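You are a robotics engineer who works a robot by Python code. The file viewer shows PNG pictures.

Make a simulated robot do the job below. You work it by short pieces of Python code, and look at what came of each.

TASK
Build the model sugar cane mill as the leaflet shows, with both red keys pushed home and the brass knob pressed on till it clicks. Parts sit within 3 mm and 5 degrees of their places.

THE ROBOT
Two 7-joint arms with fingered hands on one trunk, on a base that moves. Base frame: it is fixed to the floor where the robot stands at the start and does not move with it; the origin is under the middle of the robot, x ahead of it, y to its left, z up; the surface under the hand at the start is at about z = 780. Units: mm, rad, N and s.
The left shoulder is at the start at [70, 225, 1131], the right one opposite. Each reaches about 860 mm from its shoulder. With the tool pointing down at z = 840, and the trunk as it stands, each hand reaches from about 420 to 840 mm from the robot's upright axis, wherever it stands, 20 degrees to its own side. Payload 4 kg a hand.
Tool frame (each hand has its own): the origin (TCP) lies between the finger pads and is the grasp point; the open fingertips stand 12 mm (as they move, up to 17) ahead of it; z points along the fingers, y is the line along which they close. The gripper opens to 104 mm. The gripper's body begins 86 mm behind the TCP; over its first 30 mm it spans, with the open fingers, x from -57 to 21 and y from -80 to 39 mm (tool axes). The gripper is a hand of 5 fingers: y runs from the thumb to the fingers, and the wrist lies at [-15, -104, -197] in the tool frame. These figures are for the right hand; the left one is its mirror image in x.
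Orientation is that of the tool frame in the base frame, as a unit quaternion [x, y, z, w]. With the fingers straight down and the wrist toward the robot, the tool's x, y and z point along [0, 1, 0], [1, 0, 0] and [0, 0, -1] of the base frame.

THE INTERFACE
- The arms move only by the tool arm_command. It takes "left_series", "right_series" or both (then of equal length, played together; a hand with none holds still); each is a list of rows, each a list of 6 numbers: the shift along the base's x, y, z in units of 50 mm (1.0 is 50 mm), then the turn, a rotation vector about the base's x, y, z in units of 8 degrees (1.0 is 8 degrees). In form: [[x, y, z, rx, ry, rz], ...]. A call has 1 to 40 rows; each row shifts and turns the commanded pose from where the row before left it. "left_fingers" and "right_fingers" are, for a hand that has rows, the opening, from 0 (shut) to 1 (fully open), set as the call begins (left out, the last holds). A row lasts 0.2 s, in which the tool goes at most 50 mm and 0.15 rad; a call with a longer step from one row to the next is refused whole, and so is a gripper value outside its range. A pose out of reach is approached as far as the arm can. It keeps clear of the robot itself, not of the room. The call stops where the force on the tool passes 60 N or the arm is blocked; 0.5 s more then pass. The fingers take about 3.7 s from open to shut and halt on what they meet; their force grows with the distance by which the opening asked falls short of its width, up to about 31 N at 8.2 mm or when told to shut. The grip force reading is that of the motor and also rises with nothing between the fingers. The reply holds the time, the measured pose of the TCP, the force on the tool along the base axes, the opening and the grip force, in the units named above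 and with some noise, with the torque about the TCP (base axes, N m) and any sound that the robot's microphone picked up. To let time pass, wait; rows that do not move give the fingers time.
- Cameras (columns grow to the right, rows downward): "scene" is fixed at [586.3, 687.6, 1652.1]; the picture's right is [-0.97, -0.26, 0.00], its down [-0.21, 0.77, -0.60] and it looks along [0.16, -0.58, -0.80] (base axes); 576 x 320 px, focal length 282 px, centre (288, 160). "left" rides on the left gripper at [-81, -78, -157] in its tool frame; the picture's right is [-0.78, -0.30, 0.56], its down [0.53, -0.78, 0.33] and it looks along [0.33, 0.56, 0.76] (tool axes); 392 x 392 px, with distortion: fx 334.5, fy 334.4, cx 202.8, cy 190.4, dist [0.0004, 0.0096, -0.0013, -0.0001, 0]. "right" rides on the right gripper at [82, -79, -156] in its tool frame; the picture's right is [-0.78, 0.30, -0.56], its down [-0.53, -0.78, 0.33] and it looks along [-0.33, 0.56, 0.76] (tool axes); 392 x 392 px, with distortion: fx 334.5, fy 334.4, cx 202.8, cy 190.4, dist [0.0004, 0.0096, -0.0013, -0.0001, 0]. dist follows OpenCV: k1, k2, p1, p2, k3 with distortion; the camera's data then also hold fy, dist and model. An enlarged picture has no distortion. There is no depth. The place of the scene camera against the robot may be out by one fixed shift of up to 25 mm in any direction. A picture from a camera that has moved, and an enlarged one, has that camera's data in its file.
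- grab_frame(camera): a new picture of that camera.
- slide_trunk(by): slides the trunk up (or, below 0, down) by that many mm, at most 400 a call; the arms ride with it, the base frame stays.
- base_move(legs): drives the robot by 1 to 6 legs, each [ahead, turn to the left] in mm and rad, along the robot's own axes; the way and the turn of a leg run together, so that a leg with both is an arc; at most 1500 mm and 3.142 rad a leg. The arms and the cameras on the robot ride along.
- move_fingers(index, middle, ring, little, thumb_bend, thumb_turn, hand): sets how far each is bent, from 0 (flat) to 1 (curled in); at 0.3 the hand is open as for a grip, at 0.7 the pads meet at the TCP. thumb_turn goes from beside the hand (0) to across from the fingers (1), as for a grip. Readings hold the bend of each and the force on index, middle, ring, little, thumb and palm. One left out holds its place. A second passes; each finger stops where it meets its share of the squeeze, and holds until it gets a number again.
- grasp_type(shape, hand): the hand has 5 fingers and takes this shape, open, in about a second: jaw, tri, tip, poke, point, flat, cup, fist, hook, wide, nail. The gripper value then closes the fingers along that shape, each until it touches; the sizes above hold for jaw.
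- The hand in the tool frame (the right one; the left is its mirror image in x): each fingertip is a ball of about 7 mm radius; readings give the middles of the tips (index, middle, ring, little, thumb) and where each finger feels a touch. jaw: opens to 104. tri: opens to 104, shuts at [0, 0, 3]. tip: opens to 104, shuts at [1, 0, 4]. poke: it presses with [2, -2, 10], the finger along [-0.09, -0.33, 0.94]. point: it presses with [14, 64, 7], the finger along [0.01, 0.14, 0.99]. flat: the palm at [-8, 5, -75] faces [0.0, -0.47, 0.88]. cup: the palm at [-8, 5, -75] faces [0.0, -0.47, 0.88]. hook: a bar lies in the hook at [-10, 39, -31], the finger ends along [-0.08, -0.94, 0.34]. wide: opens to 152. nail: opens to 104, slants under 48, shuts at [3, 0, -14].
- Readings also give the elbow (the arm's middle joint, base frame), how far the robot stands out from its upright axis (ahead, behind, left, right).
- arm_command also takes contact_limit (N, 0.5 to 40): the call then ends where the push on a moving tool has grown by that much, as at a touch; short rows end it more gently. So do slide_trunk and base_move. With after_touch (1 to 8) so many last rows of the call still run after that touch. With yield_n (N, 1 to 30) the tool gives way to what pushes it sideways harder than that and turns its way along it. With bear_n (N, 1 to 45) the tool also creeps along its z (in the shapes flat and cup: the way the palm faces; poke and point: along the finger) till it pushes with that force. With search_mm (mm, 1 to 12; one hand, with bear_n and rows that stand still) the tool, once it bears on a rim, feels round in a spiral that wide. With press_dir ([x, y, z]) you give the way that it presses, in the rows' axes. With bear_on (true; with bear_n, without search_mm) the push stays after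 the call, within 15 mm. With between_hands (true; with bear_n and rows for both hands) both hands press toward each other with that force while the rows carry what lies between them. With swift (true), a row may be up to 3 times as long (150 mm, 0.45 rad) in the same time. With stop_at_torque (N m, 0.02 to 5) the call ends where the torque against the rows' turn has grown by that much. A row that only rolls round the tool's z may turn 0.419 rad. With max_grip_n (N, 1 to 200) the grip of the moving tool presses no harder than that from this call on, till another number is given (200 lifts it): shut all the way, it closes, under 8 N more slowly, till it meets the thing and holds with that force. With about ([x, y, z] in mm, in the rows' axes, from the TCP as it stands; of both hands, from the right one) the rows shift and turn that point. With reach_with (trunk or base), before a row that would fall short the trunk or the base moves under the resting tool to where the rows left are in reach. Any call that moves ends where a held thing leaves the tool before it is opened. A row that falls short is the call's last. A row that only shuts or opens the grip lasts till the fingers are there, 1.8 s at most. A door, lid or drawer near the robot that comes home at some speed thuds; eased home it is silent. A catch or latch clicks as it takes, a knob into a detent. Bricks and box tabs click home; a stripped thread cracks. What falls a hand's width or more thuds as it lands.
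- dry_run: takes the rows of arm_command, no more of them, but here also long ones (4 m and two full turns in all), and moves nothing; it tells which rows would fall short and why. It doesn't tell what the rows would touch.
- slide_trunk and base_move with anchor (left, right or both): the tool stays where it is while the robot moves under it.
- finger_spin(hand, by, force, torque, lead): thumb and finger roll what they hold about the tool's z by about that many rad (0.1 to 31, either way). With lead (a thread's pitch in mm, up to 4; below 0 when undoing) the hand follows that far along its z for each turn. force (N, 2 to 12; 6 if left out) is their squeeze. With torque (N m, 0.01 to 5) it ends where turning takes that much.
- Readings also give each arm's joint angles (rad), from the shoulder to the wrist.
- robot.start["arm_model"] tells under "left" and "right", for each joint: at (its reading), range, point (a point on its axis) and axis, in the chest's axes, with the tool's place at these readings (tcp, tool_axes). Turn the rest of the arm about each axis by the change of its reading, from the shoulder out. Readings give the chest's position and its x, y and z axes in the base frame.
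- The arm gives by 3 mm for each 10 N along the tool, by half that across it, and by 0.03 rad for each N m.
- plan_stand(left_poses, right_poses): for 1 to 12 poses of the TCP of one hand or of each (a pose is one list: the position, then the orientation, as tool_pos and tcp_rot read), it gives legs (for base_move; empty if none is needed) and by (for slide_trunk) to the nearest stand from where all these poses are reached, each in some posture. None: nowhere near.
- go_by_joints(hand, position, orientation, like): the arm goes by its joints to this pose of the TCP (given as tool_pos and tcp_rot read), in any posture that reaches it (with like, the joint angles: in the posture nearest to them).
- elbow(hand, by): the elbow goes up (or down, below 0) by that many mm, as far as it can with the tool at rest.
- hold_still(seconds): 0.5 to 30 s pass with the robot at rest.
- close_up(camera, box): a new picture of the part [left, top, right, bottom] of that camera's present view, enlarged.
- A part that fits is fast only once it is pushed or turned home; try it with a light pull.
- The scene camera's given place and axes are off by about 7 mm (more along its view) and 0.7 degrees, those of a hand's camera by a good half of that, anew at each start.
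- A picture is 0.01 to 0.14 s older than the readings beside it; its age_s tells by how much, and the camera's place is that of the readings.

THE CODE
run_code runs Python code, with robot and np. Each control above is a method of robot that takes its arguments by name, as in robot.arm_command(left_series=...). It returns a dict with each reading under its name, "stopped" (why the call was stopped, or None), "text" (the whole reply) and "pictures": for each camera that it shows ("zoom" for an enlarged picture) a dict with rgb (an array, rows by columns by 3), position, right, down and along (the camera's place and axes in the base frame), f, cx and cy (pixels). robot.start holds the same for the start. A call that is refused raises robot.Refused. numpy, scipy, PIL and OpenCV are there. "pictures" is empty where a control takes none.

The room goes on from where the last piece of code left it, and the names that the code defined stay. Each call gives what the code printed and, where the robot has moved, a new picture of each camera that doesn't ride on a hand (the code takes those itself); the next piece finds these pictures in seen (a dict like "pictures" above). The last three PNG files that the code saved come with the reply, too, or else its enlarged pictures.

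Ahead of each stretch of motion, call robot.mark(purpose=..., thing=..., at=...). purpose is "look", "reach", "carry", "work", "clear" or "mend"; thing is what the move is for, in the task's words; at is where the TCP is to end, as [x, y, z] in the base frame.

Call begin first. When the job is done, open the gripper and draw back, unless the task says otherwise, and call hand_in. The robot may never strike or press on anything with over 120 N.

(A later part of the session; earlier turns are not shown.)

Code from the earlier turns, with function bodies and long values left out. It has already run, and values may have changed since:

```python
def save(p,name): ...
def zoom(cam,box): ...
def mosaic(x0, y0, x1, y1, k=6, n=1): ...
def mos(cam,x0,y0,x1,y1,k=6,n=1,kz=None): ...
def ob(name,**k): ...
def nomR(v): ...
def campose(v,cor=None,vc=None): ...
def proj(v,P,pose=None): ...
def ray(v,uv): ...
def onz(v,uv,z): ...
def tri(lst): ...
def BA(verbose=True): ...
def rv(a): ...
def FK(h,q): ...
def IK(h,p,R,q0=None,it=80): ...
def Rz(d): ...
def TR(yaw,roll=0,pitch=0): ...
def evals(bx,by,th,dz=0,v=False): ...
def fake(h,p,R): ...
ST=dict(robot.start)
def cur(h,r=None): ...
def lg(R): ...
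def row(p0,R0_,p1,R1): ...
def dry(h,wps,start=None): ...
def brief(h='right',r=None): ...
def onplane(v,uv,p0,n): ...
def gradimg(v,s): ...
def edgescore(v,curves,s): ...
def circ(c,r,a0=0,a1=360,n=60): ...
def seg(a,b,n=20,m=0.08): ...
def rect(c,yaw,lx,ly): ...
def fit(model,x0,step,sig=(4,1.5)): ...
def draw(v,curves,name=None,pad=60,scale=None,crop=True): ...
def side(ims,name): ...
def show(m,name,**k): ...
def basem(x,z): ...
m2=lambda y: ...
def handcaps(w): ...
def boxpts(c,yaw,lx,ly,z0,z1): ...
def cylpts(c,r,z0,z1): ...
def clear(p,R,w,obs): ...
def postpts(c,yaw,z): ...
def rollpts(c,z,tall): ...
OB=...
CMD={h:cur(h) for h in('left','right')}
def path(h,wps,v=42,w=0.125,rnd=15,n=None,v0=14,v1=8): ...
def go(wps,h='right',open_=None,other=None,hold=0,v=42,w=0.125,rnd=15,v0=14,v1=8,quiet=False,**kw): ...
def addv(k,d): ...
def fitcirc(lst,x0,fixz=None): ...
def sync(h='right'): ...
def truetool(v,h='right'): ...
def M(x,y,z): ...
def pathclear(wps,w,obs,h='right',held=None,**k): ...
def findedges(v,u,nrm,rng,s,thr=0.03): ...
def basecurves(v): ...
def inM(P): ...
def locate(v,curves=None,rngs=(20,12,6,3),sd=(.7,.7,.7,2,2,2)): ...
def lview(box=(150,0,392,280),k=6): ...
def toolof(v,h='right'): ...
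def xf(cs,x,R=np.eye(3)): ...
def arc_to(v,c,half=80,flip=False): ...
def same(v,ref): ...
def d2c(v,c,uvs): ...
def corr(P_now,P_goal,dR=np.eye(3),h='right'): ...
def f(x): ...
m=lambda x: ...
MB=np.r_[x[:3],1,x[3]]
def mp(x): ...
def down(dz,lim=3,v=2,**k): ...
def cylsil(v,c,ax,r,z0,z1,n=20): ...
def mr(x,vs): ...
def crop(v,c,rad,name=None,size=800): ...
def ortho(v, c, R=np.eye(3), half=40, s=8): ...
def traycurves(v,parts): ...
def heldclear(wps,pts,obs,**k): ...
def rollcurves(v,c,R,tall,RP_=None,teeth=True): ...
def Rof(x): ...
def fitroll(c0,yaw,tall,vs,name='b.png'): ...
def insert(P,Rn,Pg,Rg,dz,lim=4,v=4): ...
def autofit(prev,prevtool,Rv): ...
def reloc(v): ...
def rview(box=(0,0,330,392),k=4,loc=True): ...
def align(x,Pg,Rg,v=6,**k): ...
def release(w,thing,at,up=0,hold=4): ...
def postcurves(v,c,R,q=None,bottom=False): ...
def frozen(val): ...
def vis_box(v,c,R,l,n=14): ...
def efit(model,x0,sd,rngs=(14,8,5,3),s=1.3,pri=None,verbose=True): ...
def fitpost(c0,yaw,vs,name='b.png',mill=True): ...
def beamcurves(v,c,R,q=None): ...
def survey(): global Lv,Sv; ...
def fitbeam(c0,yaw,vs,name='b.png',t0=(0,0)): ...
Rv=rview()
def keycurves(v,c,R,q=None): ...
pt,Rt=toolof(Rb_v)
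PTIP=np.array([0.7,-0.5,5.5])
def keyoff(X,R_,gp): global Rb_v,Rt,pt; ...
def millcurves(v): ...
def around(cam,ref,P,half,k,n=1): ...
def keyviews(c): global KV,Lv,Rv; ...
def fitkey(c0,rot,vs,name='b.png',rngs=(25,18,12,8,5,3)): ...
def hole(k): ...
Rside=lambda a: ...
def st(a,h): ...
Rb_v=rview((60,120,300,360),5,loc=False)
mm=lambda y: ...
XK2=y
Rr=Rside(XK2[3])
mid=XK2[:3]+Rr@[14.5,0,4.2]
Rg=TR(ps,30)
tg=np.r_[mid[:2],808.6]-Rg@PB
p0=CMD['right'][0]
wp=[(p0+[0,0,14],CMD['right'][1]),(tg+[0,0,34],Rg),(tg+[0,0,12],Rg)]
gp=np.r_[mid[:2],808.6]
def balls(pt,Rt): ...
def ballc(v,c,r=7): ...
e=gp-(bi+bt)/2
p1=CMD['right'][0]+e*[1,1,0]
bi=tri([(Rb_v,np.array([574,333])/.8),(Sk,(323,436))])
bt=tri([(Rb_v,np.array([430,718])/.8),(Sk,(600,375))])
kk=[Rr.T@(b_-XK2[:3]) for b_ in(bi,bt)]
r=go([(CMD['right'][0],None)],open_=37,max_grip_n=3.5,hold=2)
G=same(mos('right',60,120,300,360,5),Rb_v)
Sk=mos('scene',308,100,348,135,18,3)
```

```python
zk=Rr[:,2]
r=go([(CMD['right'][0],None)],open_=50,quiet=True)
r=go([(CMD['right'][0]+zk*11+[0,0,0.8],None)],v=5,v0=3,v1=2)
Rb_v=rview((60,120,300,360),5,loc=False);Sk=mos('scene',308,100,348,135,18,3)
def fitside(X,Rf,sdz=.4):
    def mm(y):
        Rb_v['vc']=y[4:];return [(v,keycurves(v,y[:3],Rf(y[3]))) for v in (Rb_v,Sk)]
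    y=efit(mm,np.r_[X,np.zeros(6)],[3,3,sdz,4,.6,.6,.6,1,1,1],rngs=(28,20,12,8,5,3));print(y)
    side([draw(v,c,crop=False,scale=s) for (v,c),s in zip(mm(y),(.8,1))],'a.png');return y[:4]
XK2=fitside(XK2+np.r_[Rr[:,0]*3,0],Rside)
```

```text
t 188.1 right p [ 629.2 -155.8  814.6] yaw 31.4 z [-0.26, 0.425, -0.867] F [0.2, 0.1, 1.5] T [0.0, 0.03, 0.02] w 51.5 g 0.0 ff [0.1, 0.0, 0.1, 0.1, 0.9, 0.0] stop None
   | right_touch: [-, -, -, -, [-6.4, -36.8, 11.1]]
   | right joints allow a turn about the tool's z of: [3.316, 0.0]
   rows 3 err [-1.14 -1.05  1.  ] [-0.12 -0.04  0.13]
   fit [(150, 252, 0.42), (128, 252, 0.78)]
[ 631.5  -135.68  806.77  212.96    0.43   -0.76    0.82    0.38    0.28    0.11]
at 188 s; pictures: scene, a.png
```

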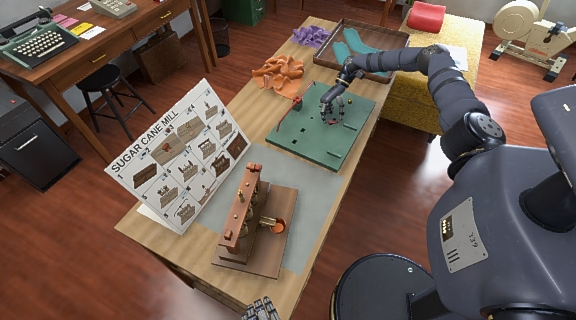

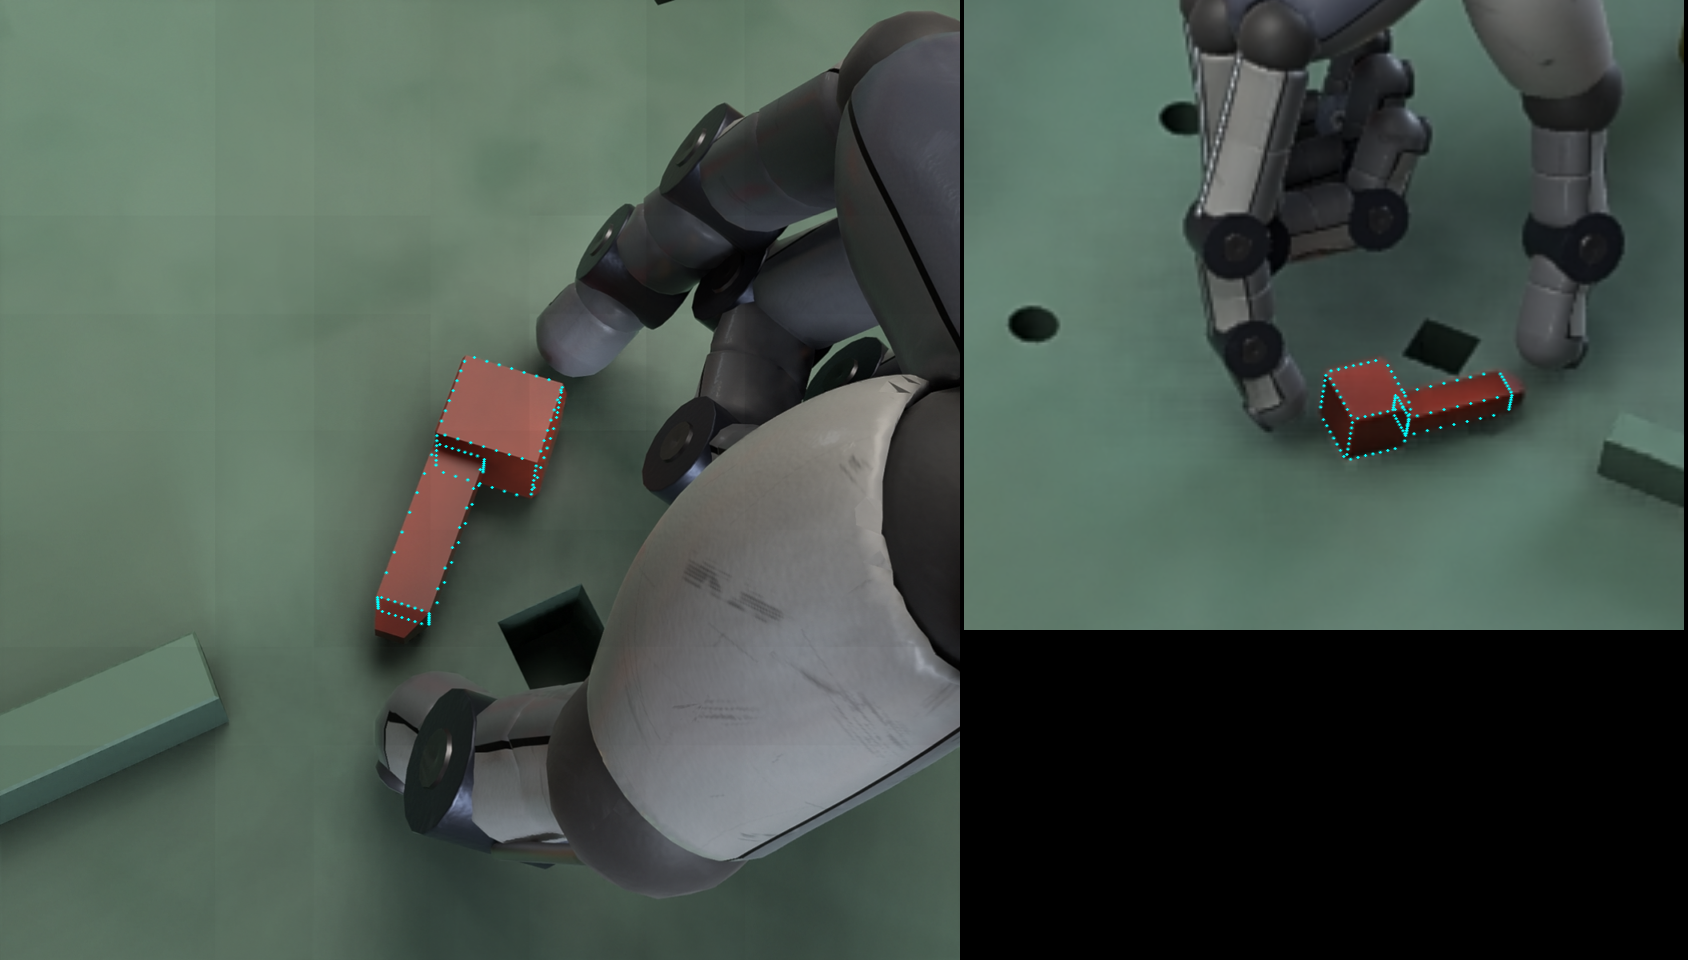

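```python
Rs2=lambda a,b:Rz(a)@rv([0,np.radians(b),0])@rv([-np.pi/2,0,0])
for b0 in(0,7):
    def mm(y):
        Rb_v['vc']=y[5:];return [(v,keycurves(v,y[:3],Rs2(y[3],y[4]))) for v in (Rb_v,Sk)]
    y=efit(mm,np.r_[XK2+[0,0,b0/8,0],b0,np.zeros(6)],[3,3,.6,4,4,.6,.6,.6,1,1,1],rngs=(14,10,6,4,3));print(y)
side([draw(v,c,pad=60) for (v,c) in mm(y)],'a.png')
Rr=Rs2(y[3],y[4]);YK=y
bi=tri([(Rb_v,np.array([575,338])/.8),(Sk,(310,398))]);bt=tri([(Rb_v,np.array([434,726])/.8),(Sk,(586,338))])
print([(Rr.T@(b_-y[:3]),b_[2]) for b_ in(bi,bt)])
```

```text
fit [(149, 252, 0.33), (124, 252, 0.6)]
[ 631.54 -135.9   806.72  212.92    0.63    0.57   -0.58    0.58    0.37    0.36    0.04]
   fit [(150, 252, 0.32), (124, 252, 0.55)]
[ 631.52 -135.6   807.06  212.92    0.76    0.41   -0.89    0.46    0.57    0.28    0.05]
[(array([-18.95,  -1.36,  15.12]), np.float64(808.6723856595407)), (array([47.2 , -3.9 , 13.31]), np.float64(810.3288951243353))]
at 188 s; pictures: a.png
```

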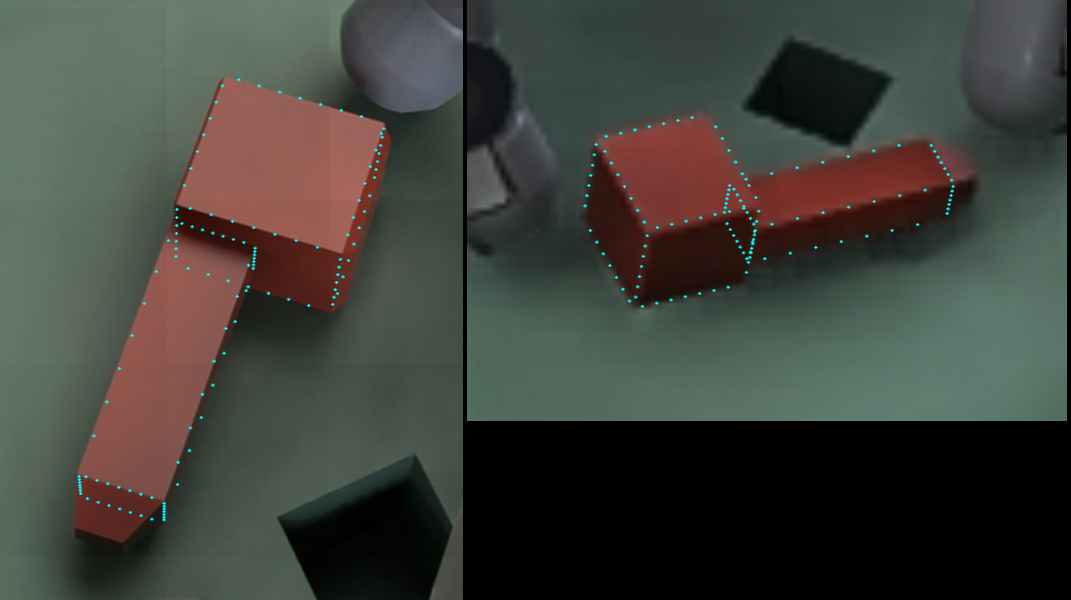

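```python
XK2=np.r_[y[:3],y[3]];Rr=Rside(XK2[3]);m0=(bi+bt)/2;m1=XK2[:3]+Rr@[0,0,14.3];m1[2]=m0[2]+0.7
p1,R1_=corr(m0,m1,Rz(6.5))
r=go([(p1,R1_)],v=6,w=.05,v0=5,v1=3,open_=22,hold=6);print(ST['right_fingertips'])
Rb_v=rview((100,160,260,320),7.5,loc=False);Sk=mos('scene',315,105,343,130,26,3);XK2=fitside(XK2,Rside)
```

```text
t 190.0 right p [ 641.7 -148.4  815. ] yaw 37.8 z [-0.306, 0.395, -0.866] F [-0.1, -0.3, -0.1] T [0.0, -0.02, 0.02] w 22.9 g 0.0 ff [0.1, 0.0, 0.1, 0.0, 0.0, 0.0] stop None
   | right_mean force: [-0.03, 0.04, 0.12]
   | right joints allow a turn about the tool's z of: [3.491, -0.524]
   rows 3 err [-0.49 -1.61  0.7 ] [-0.   -0.04 -0.01]
[[0.1, 18.3, 3.5], [-8.5, -3.8, -47.9], [-23.7, -6.5, -55.6], [-35.3, -8.6, -62.5], [-0.6, -19.0, 3.1]]
   fit [(141, 252, 0.45), (109, 252, 0.91)]
[ 632.01 -135.47  807.11  209.77   -1.09    0.24    0.98   -0.09   -0.57    0.21]
at 190 s; pictures: scene, a.png
```

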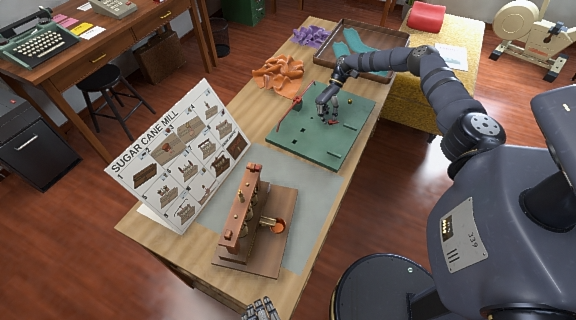

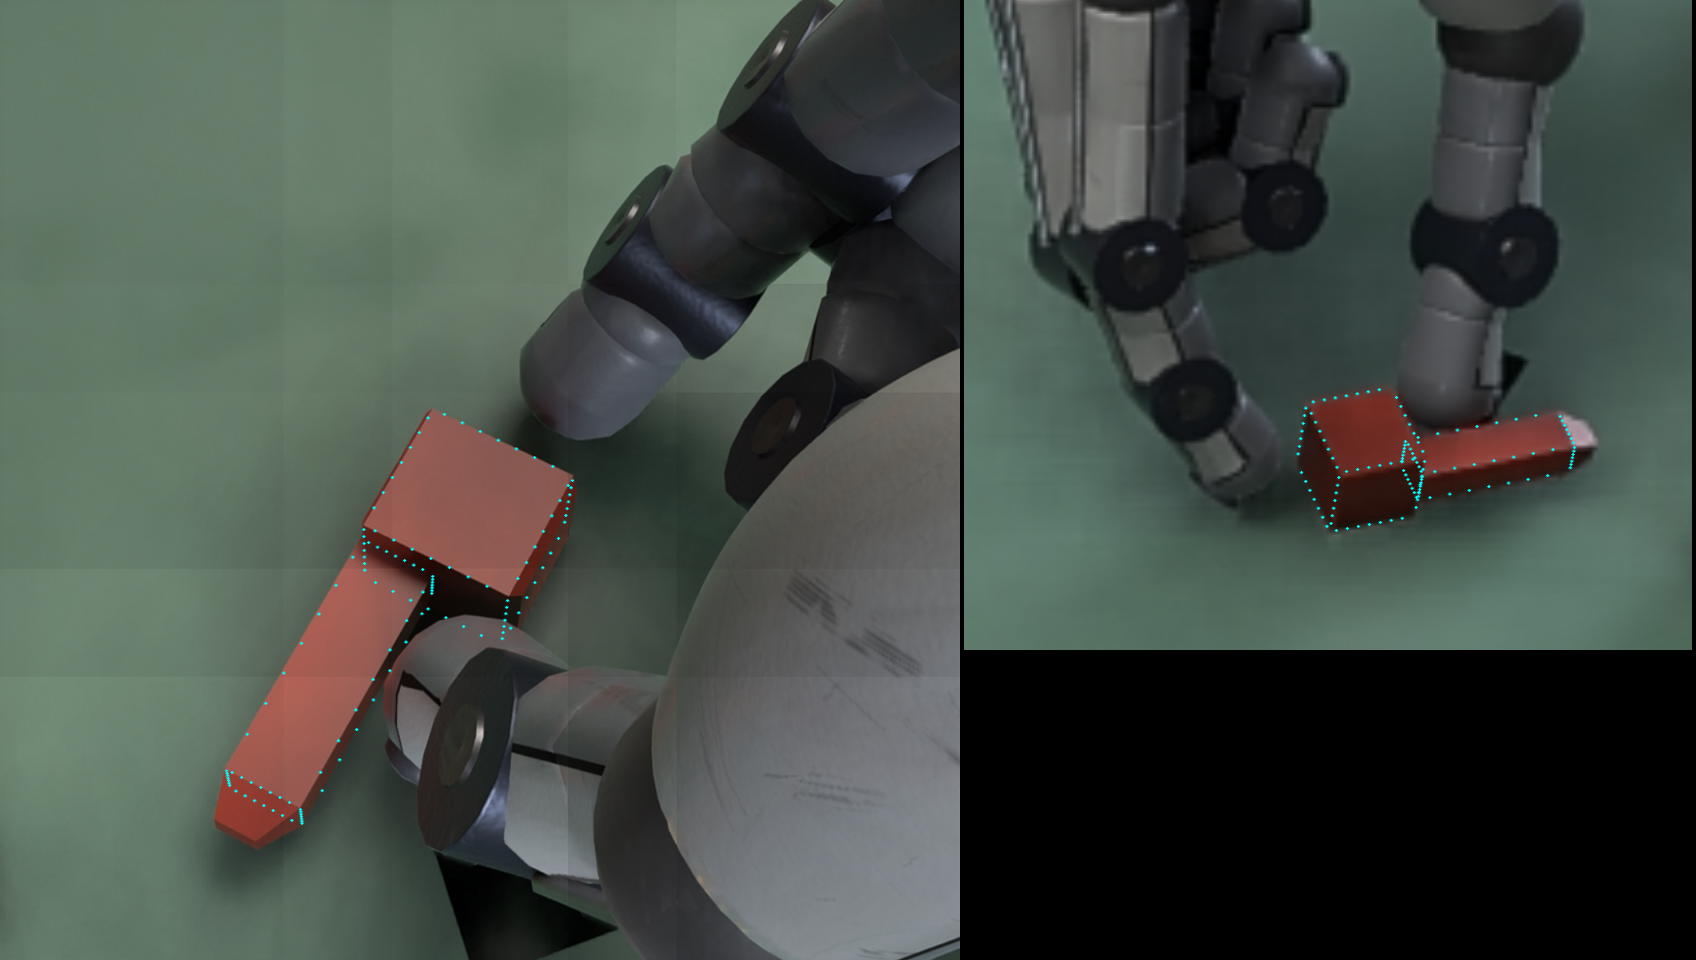

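```python
Rr=Rside(XK2[3])
bi=tri([(Rb_v,np.array([583,376])/.8),(Sk,(272,455))]);bt=tri([(Rb_v,np.array([468,698])/.8),(Sk,(484,380))])
print([(Rr.T@(b_-XK2[:3]),b_[2]) for b_ in(bi,bt)],[np.linalg.norm(b_-campose(Rb_v)[0])*r_/.8/Rb_v['f'] for b_,r_ in((bi,63),(bt,83))])
pt,Rt=toolof(Rb_v);print([Rt.T@(b_-pt) for b_ in(bi,bt)])
```

```text
[(array([-19.63,  -2.58,  11.06]), np.float64(809.6833390556789)), (array([16.97, -4.87, 16.55]), np.float64(811.9710676459595))] [np.float64(6.5749837845874035), np.float64(7.975135635541311)]
[array([-0.2 , 16.62,  5.01]), array([  0.6 , -20.38,   2.82])]
at 190 s; pictures: none, as the robot has not moved
```

```python
p1=CMD['right'][0]+Rr@[1.2,0,-1.0]-[0,0,0.8]
r=go([(p1,None)],open_=8,max_grip_n=3.5,hold=6);print(ST['right_fingertips'])
Rb_v=rview((100,160,260,320),7.5,loc=False);Sk=mos('scene',315,105,343,130,26,3);XK2=fitside(XK2,Rside)
```

```text
t 191.5 right p [ 640.2 -147.6  815. ] yaw 37.6 z [-0.305, 0.395, -0.866] F [0.3, 0.1, 0.7] T [0.01, 0.0, 0.01] w 10.9 g 3.8 ff [2.8, 0.0, 0.0, 0.1, 3.0, 0.0] stop None
   | right_mean force: [-0.22, 0.14, -0.03]
   | right_touch: [[0.8, 4.9, 4.3], -, -, -, [0.1, -9.6, 2.9]]
   | right joints allow a turn about the tool's z of: [3.491, -0.524]
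   rows 1 err [-0.45 -1.08  1.5 ] [-0.06 -0.01 -0.21]
[[0.9, 11.2, 4.5], [-9.8, -3.3, -52.9], [-25.1, -7.0, -60.8], [-35.7, -6.8, -67.8], [1.1, -15.7, 2.9]]
   fit [(94, 252, 0.4), (85, 252, 0.9)]
[ 629.91 -136.12  807.05  214.67   -0.7     0.26   -0.18   -0.21   -0.3     0.14]
at 192 s; pictures: scene, a.png
```

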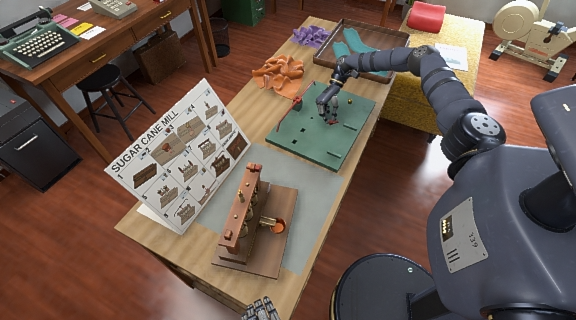

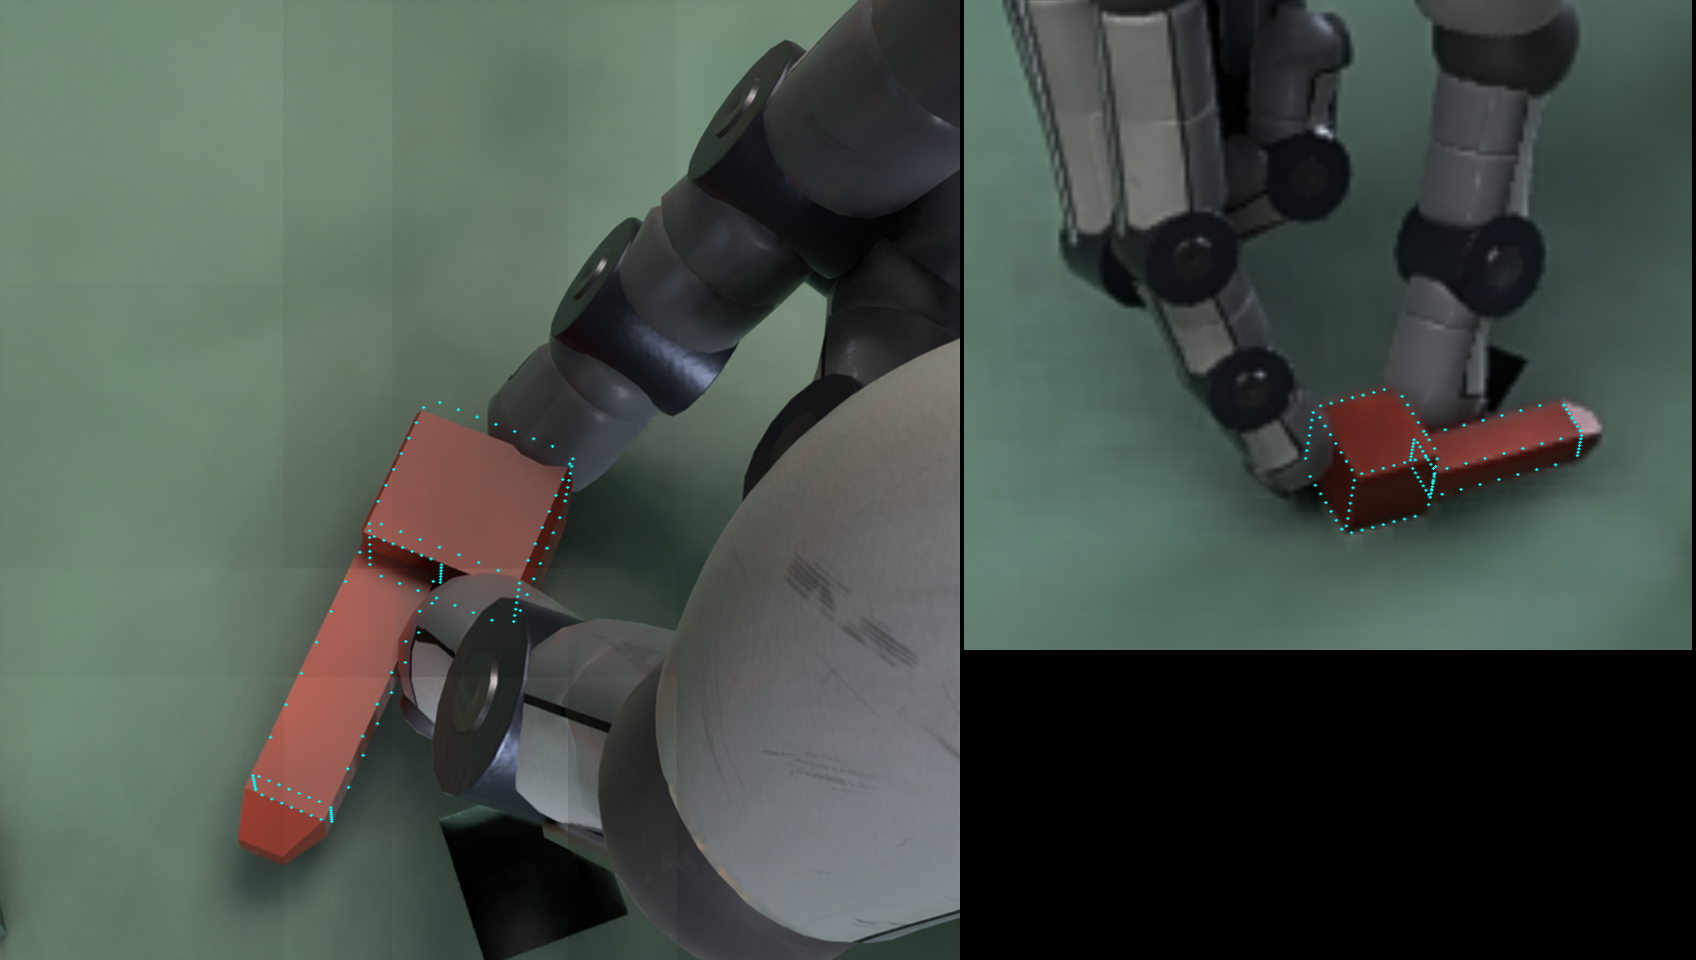

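```python
PB=np.array([0.5,-2,4.5]);Re=TR(95,-57);te=np.array([655,-112,818.5])-Re@PB;p0,Rc=CMD['right']
wp=[(p0+[0,0,14],Rc),(te+[0,0,8],Re),(te,Re)]
t=dry('right',wp);print(t[0][:60]);assert t[0].startswith('every')
tl=toolof(Rb_v);r=go(wp,v=25,w=.1,v0=4,v1=3,rnd=5)
Rb_v=rview((100,160,260,320),7.5,loc=False);Sk=mos('scene',309,107,337,132,26,3)
pt,Rt=toolof(Rb_v);c0=autofit(XK2[:3],tl,Rb_v);Rn=Rt@tl[1].T@Rside(XK2[3])
def mm(y):
    Rb_v['vc']=y[6:];return [(v,keycurves(v,y[:3],rv(np.radians(y[3:6]))@Rn)) for v in (Rb_v,Sk)]
y=efit(mm,np.r_[c0,np.zeros(9)],[2,2,2,5,5,5,.6,.6,.6,1,1,1],rngs=(28,20,12,8,5,3));Rn2=rv(np.radians(y[3:6]))@Rn;print(y,Rn2)
print([(y[:3]+Rn2@a)[2].round(1) for a in([-7,6.5,0],[-7,-6.5,0],[32,0,0])])
side([draw(v,c,crop=False,scale=s) for (v,c),s in zip(mm(y),(.6,1))],'a.png')
```

```text
every row is in reach
right fingertips at the last pose, as 
t 196.1 right p [ 652.  -110.8  822.8] yaw 95.0 z [0.836, 0.073, -0.544] F [0.4, -0.2, -0.2] T [-0.05, 0.01, 0.0] w 10.9 g 3.4 ff [2.9, 0.1, 0.0, 0.0, 3.1, 0.1] stop None
   | right_touch: [[0.5, 4.6, 3.6], -, -, -, [0.4, -9.3, 3.1]]
   | right joints allow a turn about the tool's z of: [1.396, -3.665]
   rows 21 err [ 0.66 -0.49  1.43] [ 0.04 -0.03 -0.02]
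   fit [(101, 224, 0.69), (44, 252, 1.0)]
[ 656.01 -113.19  803.85   -1.29    5.1    -0.66    0.03   -0.17    0.14    0.11    0.03    0.03] [[ 0.07  0.99  0.15]
 [-1.    0.07 -0.03]
 [-0.04 -0.14  0.99]]
[np.float64(803.2), np.float64(805.1), np.float64(802.6)]
at 196 s; pictures: scene, a.png
```

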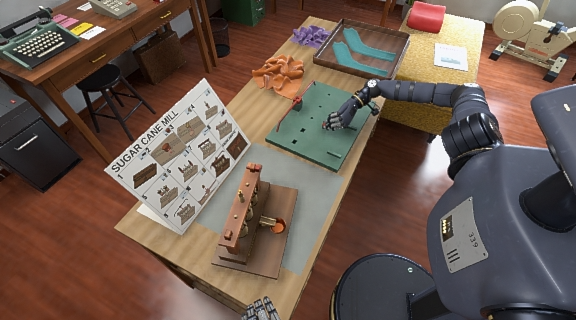

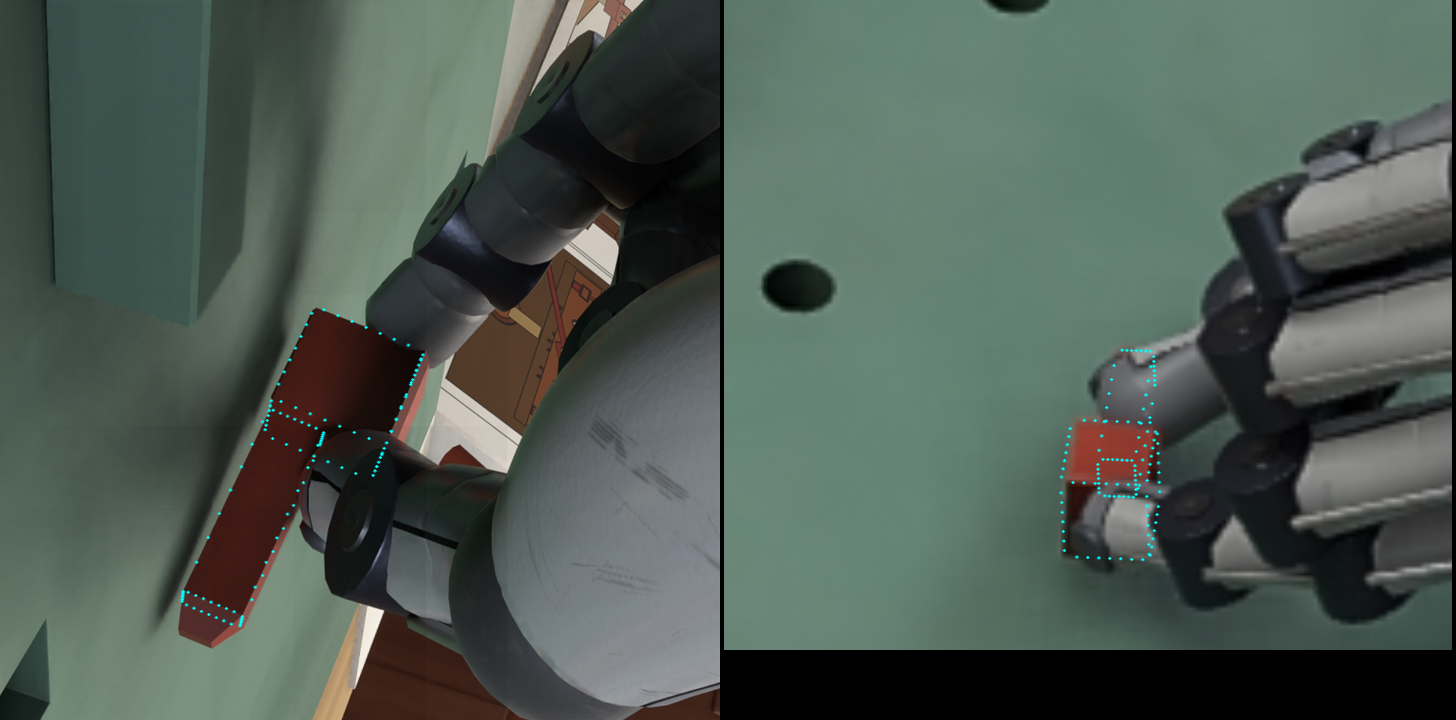

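```python
go([(te-[0,0,1.5],None)],open_=26,hold=4,quiet=True)
XK2=np.array([656.8,-113.2,801.0,-86]);Rk=TR(XK2[3]+90);gp=XK2[:3]+Rz(XK2[3])@[-1,0,10];tg=gp-Rk@PTIP
robot.mark(purpose='reach',thing='second red key',at=[float(a) for a in tg])
r=go([(te+[0,0,22],Re),(tg+[0,0,30],Rk),(tg+[0,0,17],Rk)],rnd=6,v0=8,v1=3)
Rb_v=rview((100,160,260,320),7.5,loc=False);Sk=mos('scene',309,107,337,132,26,3);XK2=fitside(XK2,Rz)
```

```text
t 202.0 right p [ 657.2 -114.2  834.1] yaw 4.0 z [-0.001, -0.001, -1.0] F [-0.1, 0.8, -0.2] T [-0.01, 0.01, 0.0] w 25.1 g 0.0 ff [0.0, 0.0, 0.1, 0.0, 0.1, 0.0] stop None
   | right joints allow a turn about the tool's z of: [0.0, 0.0]
   rows 20 err [-0.08 -1.33  0.6 ] [-0.08  0.08 -0.03]
   fit [(149, 252, 0.18), (122, 252, 0.93)]
[ 656.05 -112.87  800.67  -82.94   -0.15   -0.56   -0.19    0.36   -0.06    0.11]
at 202 s; pictures: scene, a.png
```

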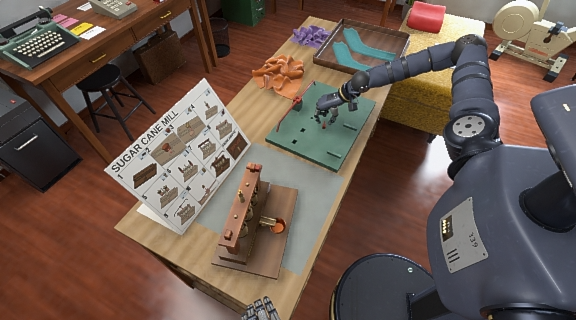

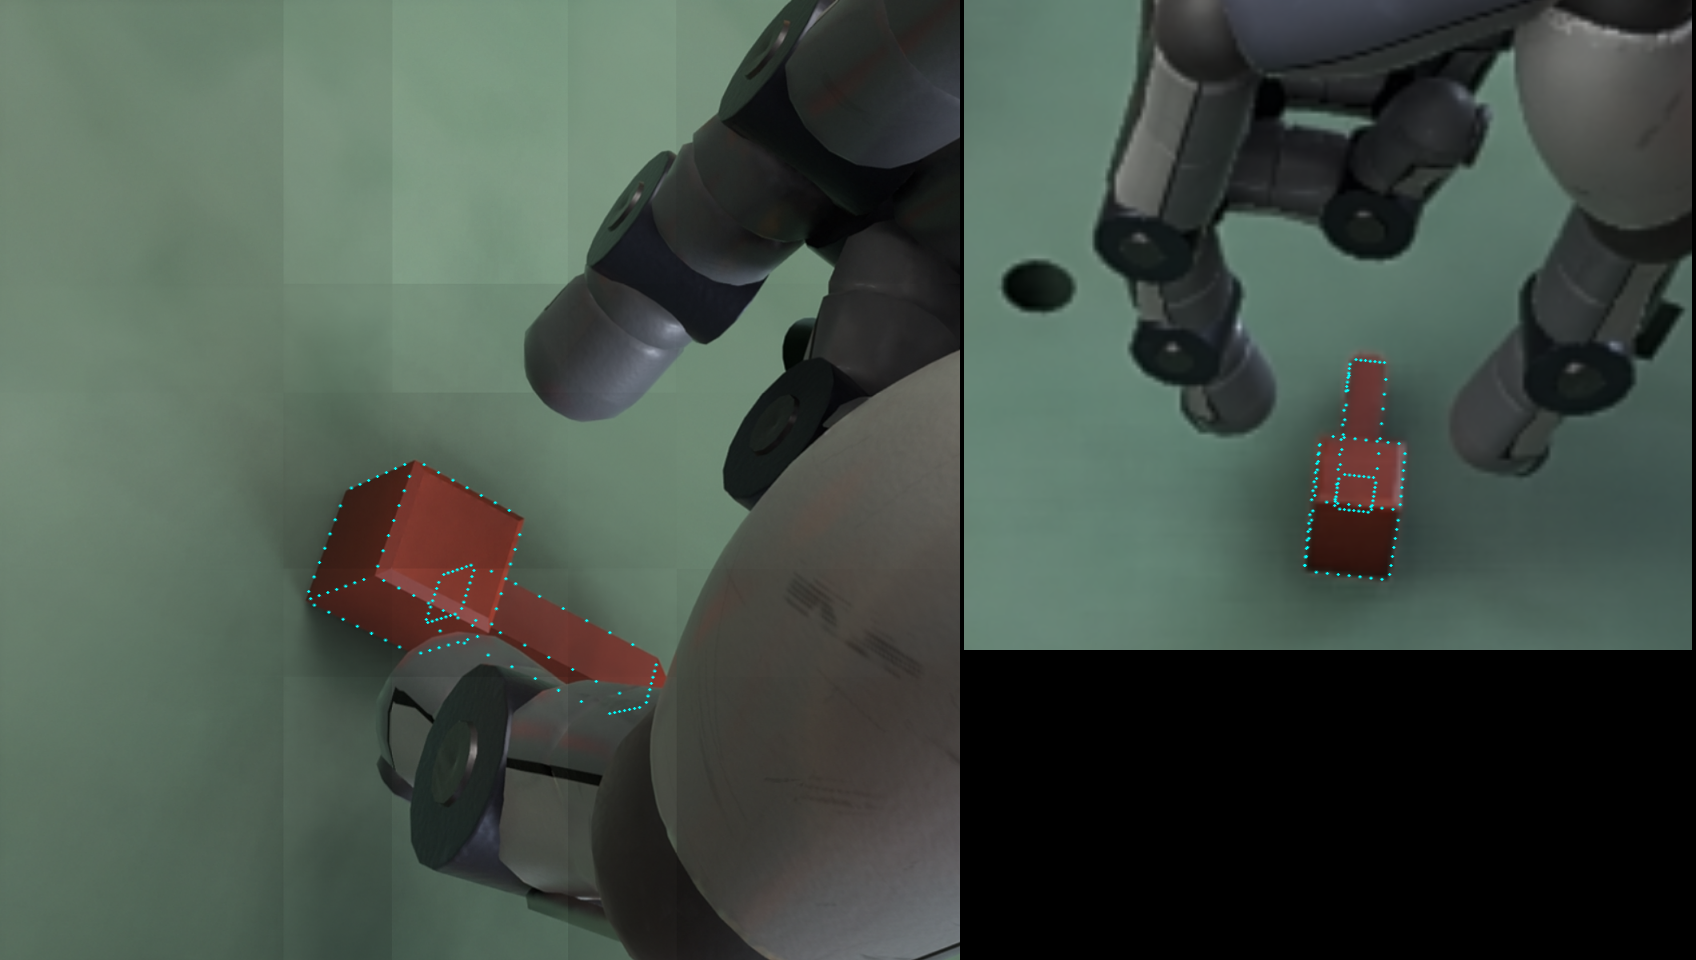

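```python
print(ST['right_joint angles'],ST['right_elbow'],ST['chest position'])
pt,Rt=toolof(Rb_v);gp=XK2[:3]+Rz(XK2[3])@[-1,0,10.2];print(Rt.T@(gp-pt))
pg,Rg=corr(pt+Rt@[0.5,-1.3,5.0],gp,Rz(XK2[3]+86))
H2,hy2=hole('P2');print(H2,hy2)
dR=Rz(MB[2]+hy2-XK2[3]-1.5);ph=M(-57,H2[1]+1,103.5)+dR@(pg-(CMD['right'][0]-pt)-XK2[:3]);Rh=dR@Rg
wp=[(pg+[0,0,50],Rg),([665,130,925],TR(60)),(ph+[-40,-60,10],Rh),(ph+[-18,0,4],Rh),(ph,Rh)]
print(pathclear(wp,13,OB,rnd=12));print(dry('right',[(pg,Rg)]+wp+[(ph+[45,0,-3],Rh)]))
```

```text
[0.998, 1.812, -1.44, 1.902, 1.356, -0.494, 0.3] [276.2, -179.2, 1169.4] [188.7, 364.3, 1130.6]
[ 2.7  -2.15 22.12]
[ -6.94 108.29 104.64] -0.7114553360391049
{'mBeam': 21.2}
('every row is in reach\nright fingertips at the last pose, as now bent (base frame): [[795.0, 476.0, 943.0], [804.0, 451.0, 994.0], [820.0, 449.0, 1002.0], [832.0, 448.0, 1009.0], [796.0, 435.0, 944.0]]', 9)
at 202 s; pictures: scene
```

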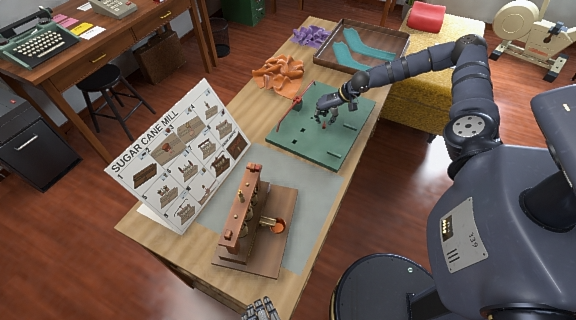

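```python
r=go([(pg+[0,0,10],Rg),(pg,None)],v=4,rnd=1,v1=2,contact_limit=3)
off=keyoff(XK2,Rz(XK2[3]),gp)
if np.abs(off-[0.5,-1.3,5]).max()<1.7:
    r=go([(CMD['right'][0],None)],open_=0,max_grip_n=7.9,hold=2);print(ST['right_fingertips'])
G=mos('right',100,150,280,340,4);Sk=mos('scene',309,107,337,132,26,3);side([G['rgb'],Sk['rgb']],'a.png')
```

```text
t 203.5 right p [ 656.6 -111.9  817.6] yaw 7.1 z [0.001, -0.001, -1.0] F [0.6, -0.4, -0.2] T [-0.02, 0.02, 0.0] w 25.1 g 0.0 ff [0.0, 0.0, 0.1, 0.0, 0.0, 0.0] stop None
   | right joints allow a turn about the tool's z of: [0.0, 0.0]
   rows 5 err [ 0.39 -1.13  1.23] [-0.08 -0.09  0.07]
   fit [(151, 252, 0.18)]
[-0.29  0.36 -0.    0.08  0.05 -0.19]
[ 657.   -112.31  816.37] [ 656.21 -110.77  816.37] [ 0.57 -1.    5.5 ]
t 205.4 right p [ 656.8 -112.   817.3] yaw 7.1 z [0.001, -0.001, -1.0] F [-0.1, 0.0, 0.0] T [-0.02, -0.01, -0.02] w 6.4 g 7.9 ff [7.7, 0.0, 0.0, 0.1, 7.6, 0.1] stop None
   | right_mean force: [-0.06, -0.06, 0.13]
   | right_touch: [[0.6, 5.6, 4.0], -, -, -, [-0.2, -8.6, 3.6]]
   | right joints allow a turn about the tool's z of: [0.0, 0.0]
   rows 1 err [ 0.59 -1.23  0.93] [-0.08 -0.09  0.07]
[[1.0, 9.3, 3.1], [-8.0, -4.4, -55.8], [-24.2, -5.4, -63.7], [-36.3, -7.0, -68.5], [0.8, -14.1, 3.0]]
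at 205 s; pictures: scene, a.png
```

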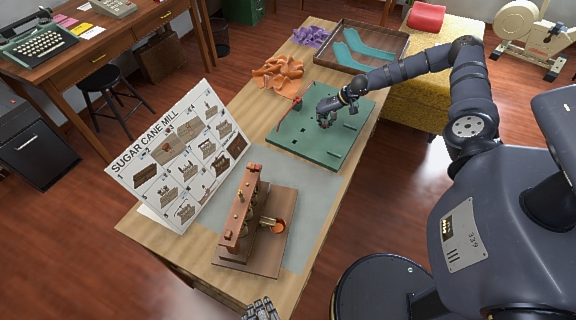

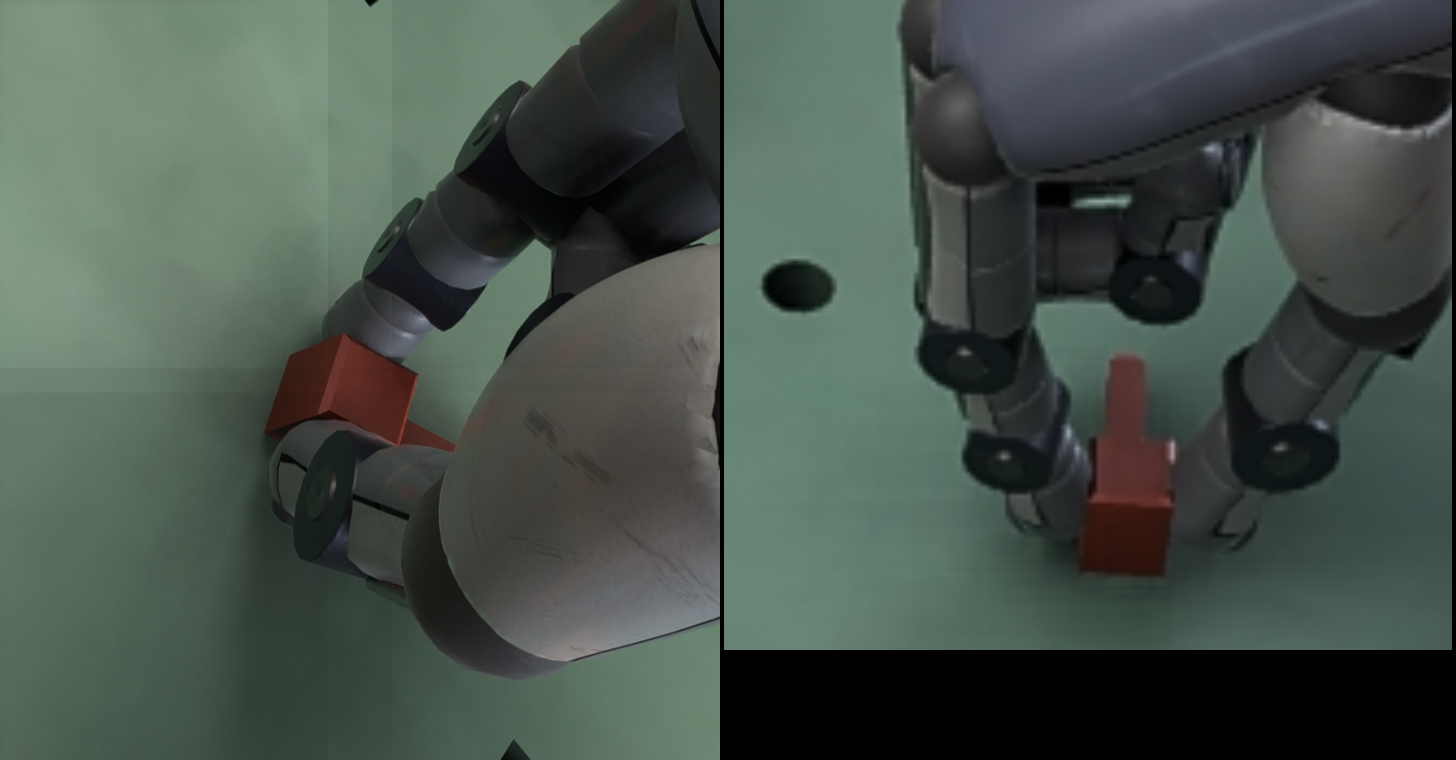

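```python
robot.mark(purpose='carry',thing='second red key',at=[float(a) for a in ph])
tl=(pt,Rt);r=go(wp,v0=4,v1=3,rnd=12);print(ST['right_joint angles'],ST['right_elbow'])
keyviews(M(-40,108,108));x=fitkey(autofit(XK2[:3],tl,Rv),[0,0,MB[2]],KV)
```

```text
t 210.1 right p [749.  455.1 951.7] yaw 90.6 z [-0.002, 0.002, -1.0] F [0.1, 0.0, -0.4] T [0.0, -0.02, -0.01] w 5.6 g 7.7 ff [7.9, 0.1, 0.0, 0.1, 7.8, 0.0] stop None
   | right_touch: [[0.3, 4.8, 4.8], -, -, -, [0.9, -8.5, 3.1]]
   | right joints allow a turn about the tool's z of: [3.316, -1.222]
   rows 22 err [-1.17 -0.93  2.3 ] [0.11 0.12 0.02]
[1.4, 0.361, -1.246, 1.379, 1.665, -1.222, -0.51] [606.8, 91.3, 1086.5]
   fit [(454, 892, 0.48)]
   left moved [-0.05  0.08  0.04 -0.35 -0.24  0.04]
   fit [(339, 2486, 0.5)]
   right vc [-0.28 -1.19  0.24 -0.22 -1.48 -0.24] tool [748.04 456.06 950.7 ] cmd [750.17 456.03 949.4 ]
   fit [(75, 252, 0.68), (102, 252, 0.37), (34, 252, 1.6)]
key [-59.62 108.14 104.69] tilt [1.24 0.79] yaw in mill -0.2 tip [-23.58 107.91 108.23]
at 210 s; pictures: scene, b.png
```

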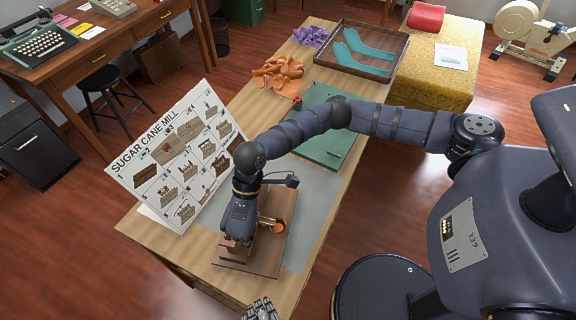

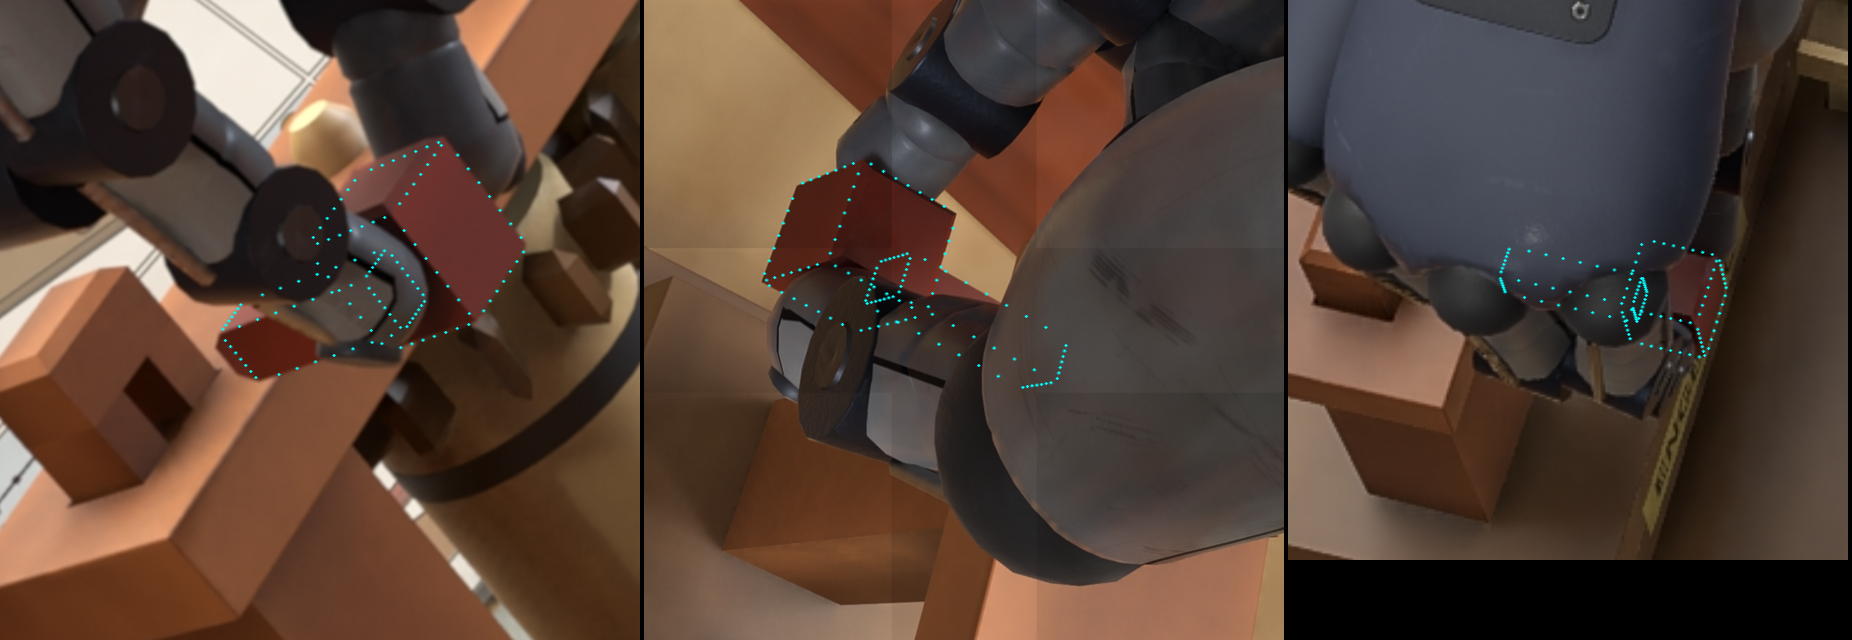

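```python
yk=H2[1]+0.3
p1,R1_=corr(x[:3],M(-45,yk,101.0),Rz(MB[2]-0.5)@Rof(x).T)
r=go([(p1+[-5,-0.2,0.7],R1_),(p1,None)],v=5,w=.04,rnd=2,v0=3,v1=2,contact_limit=3)
keyviews(M(-28,108,108));x=fitkey(M(-45,yk,101),[0,0,MB[2]-.5],KV)
```

```text
t 211.4 right p [763.1 456.  947.8] yaw 90.5 z [0.014, -0.02, -1.0] F [-0.7, 0.4, -0.2] T [-0.02, -0.01, 0.01] w 5.6 g 7.8 ff [7.9, 0.0, 0.0, 0.1, 7.8, 0.0] stop None
   | right_touch: [[1.6, 5.1, 5.4], -, -, -, [0.4, -8.8, 2.7]]
   | right joints allow a turn about the tool's z of: [3.142, -1.047]
   rows 4 err [-1.48 -1.48  2.13] [ 0.1  -0.02  0.18]
   fit [(448, 892, 0.5)]
   left moved [ 0.    0.05 -0.09  0.13  0.23 -0.32]
   fit [(398, 2486, 0.51)]
   right vc [-0.4  -1.3  -0.56 -1.56 -0.64  0.51] tool [762.04 457.44 946.96] cmd [764.58 457.48 945.67]
   fit [(72, 252, 0.93), (95, 252, 0.6), (28, 252, 1.77)]
key [-44.99 108.74 100.58] tilt [-0.04 -0.46] yaw in mill -0.3 tip [ -9.02 108.58 104.86]
at 211 s; pictures: scene, b.png
```

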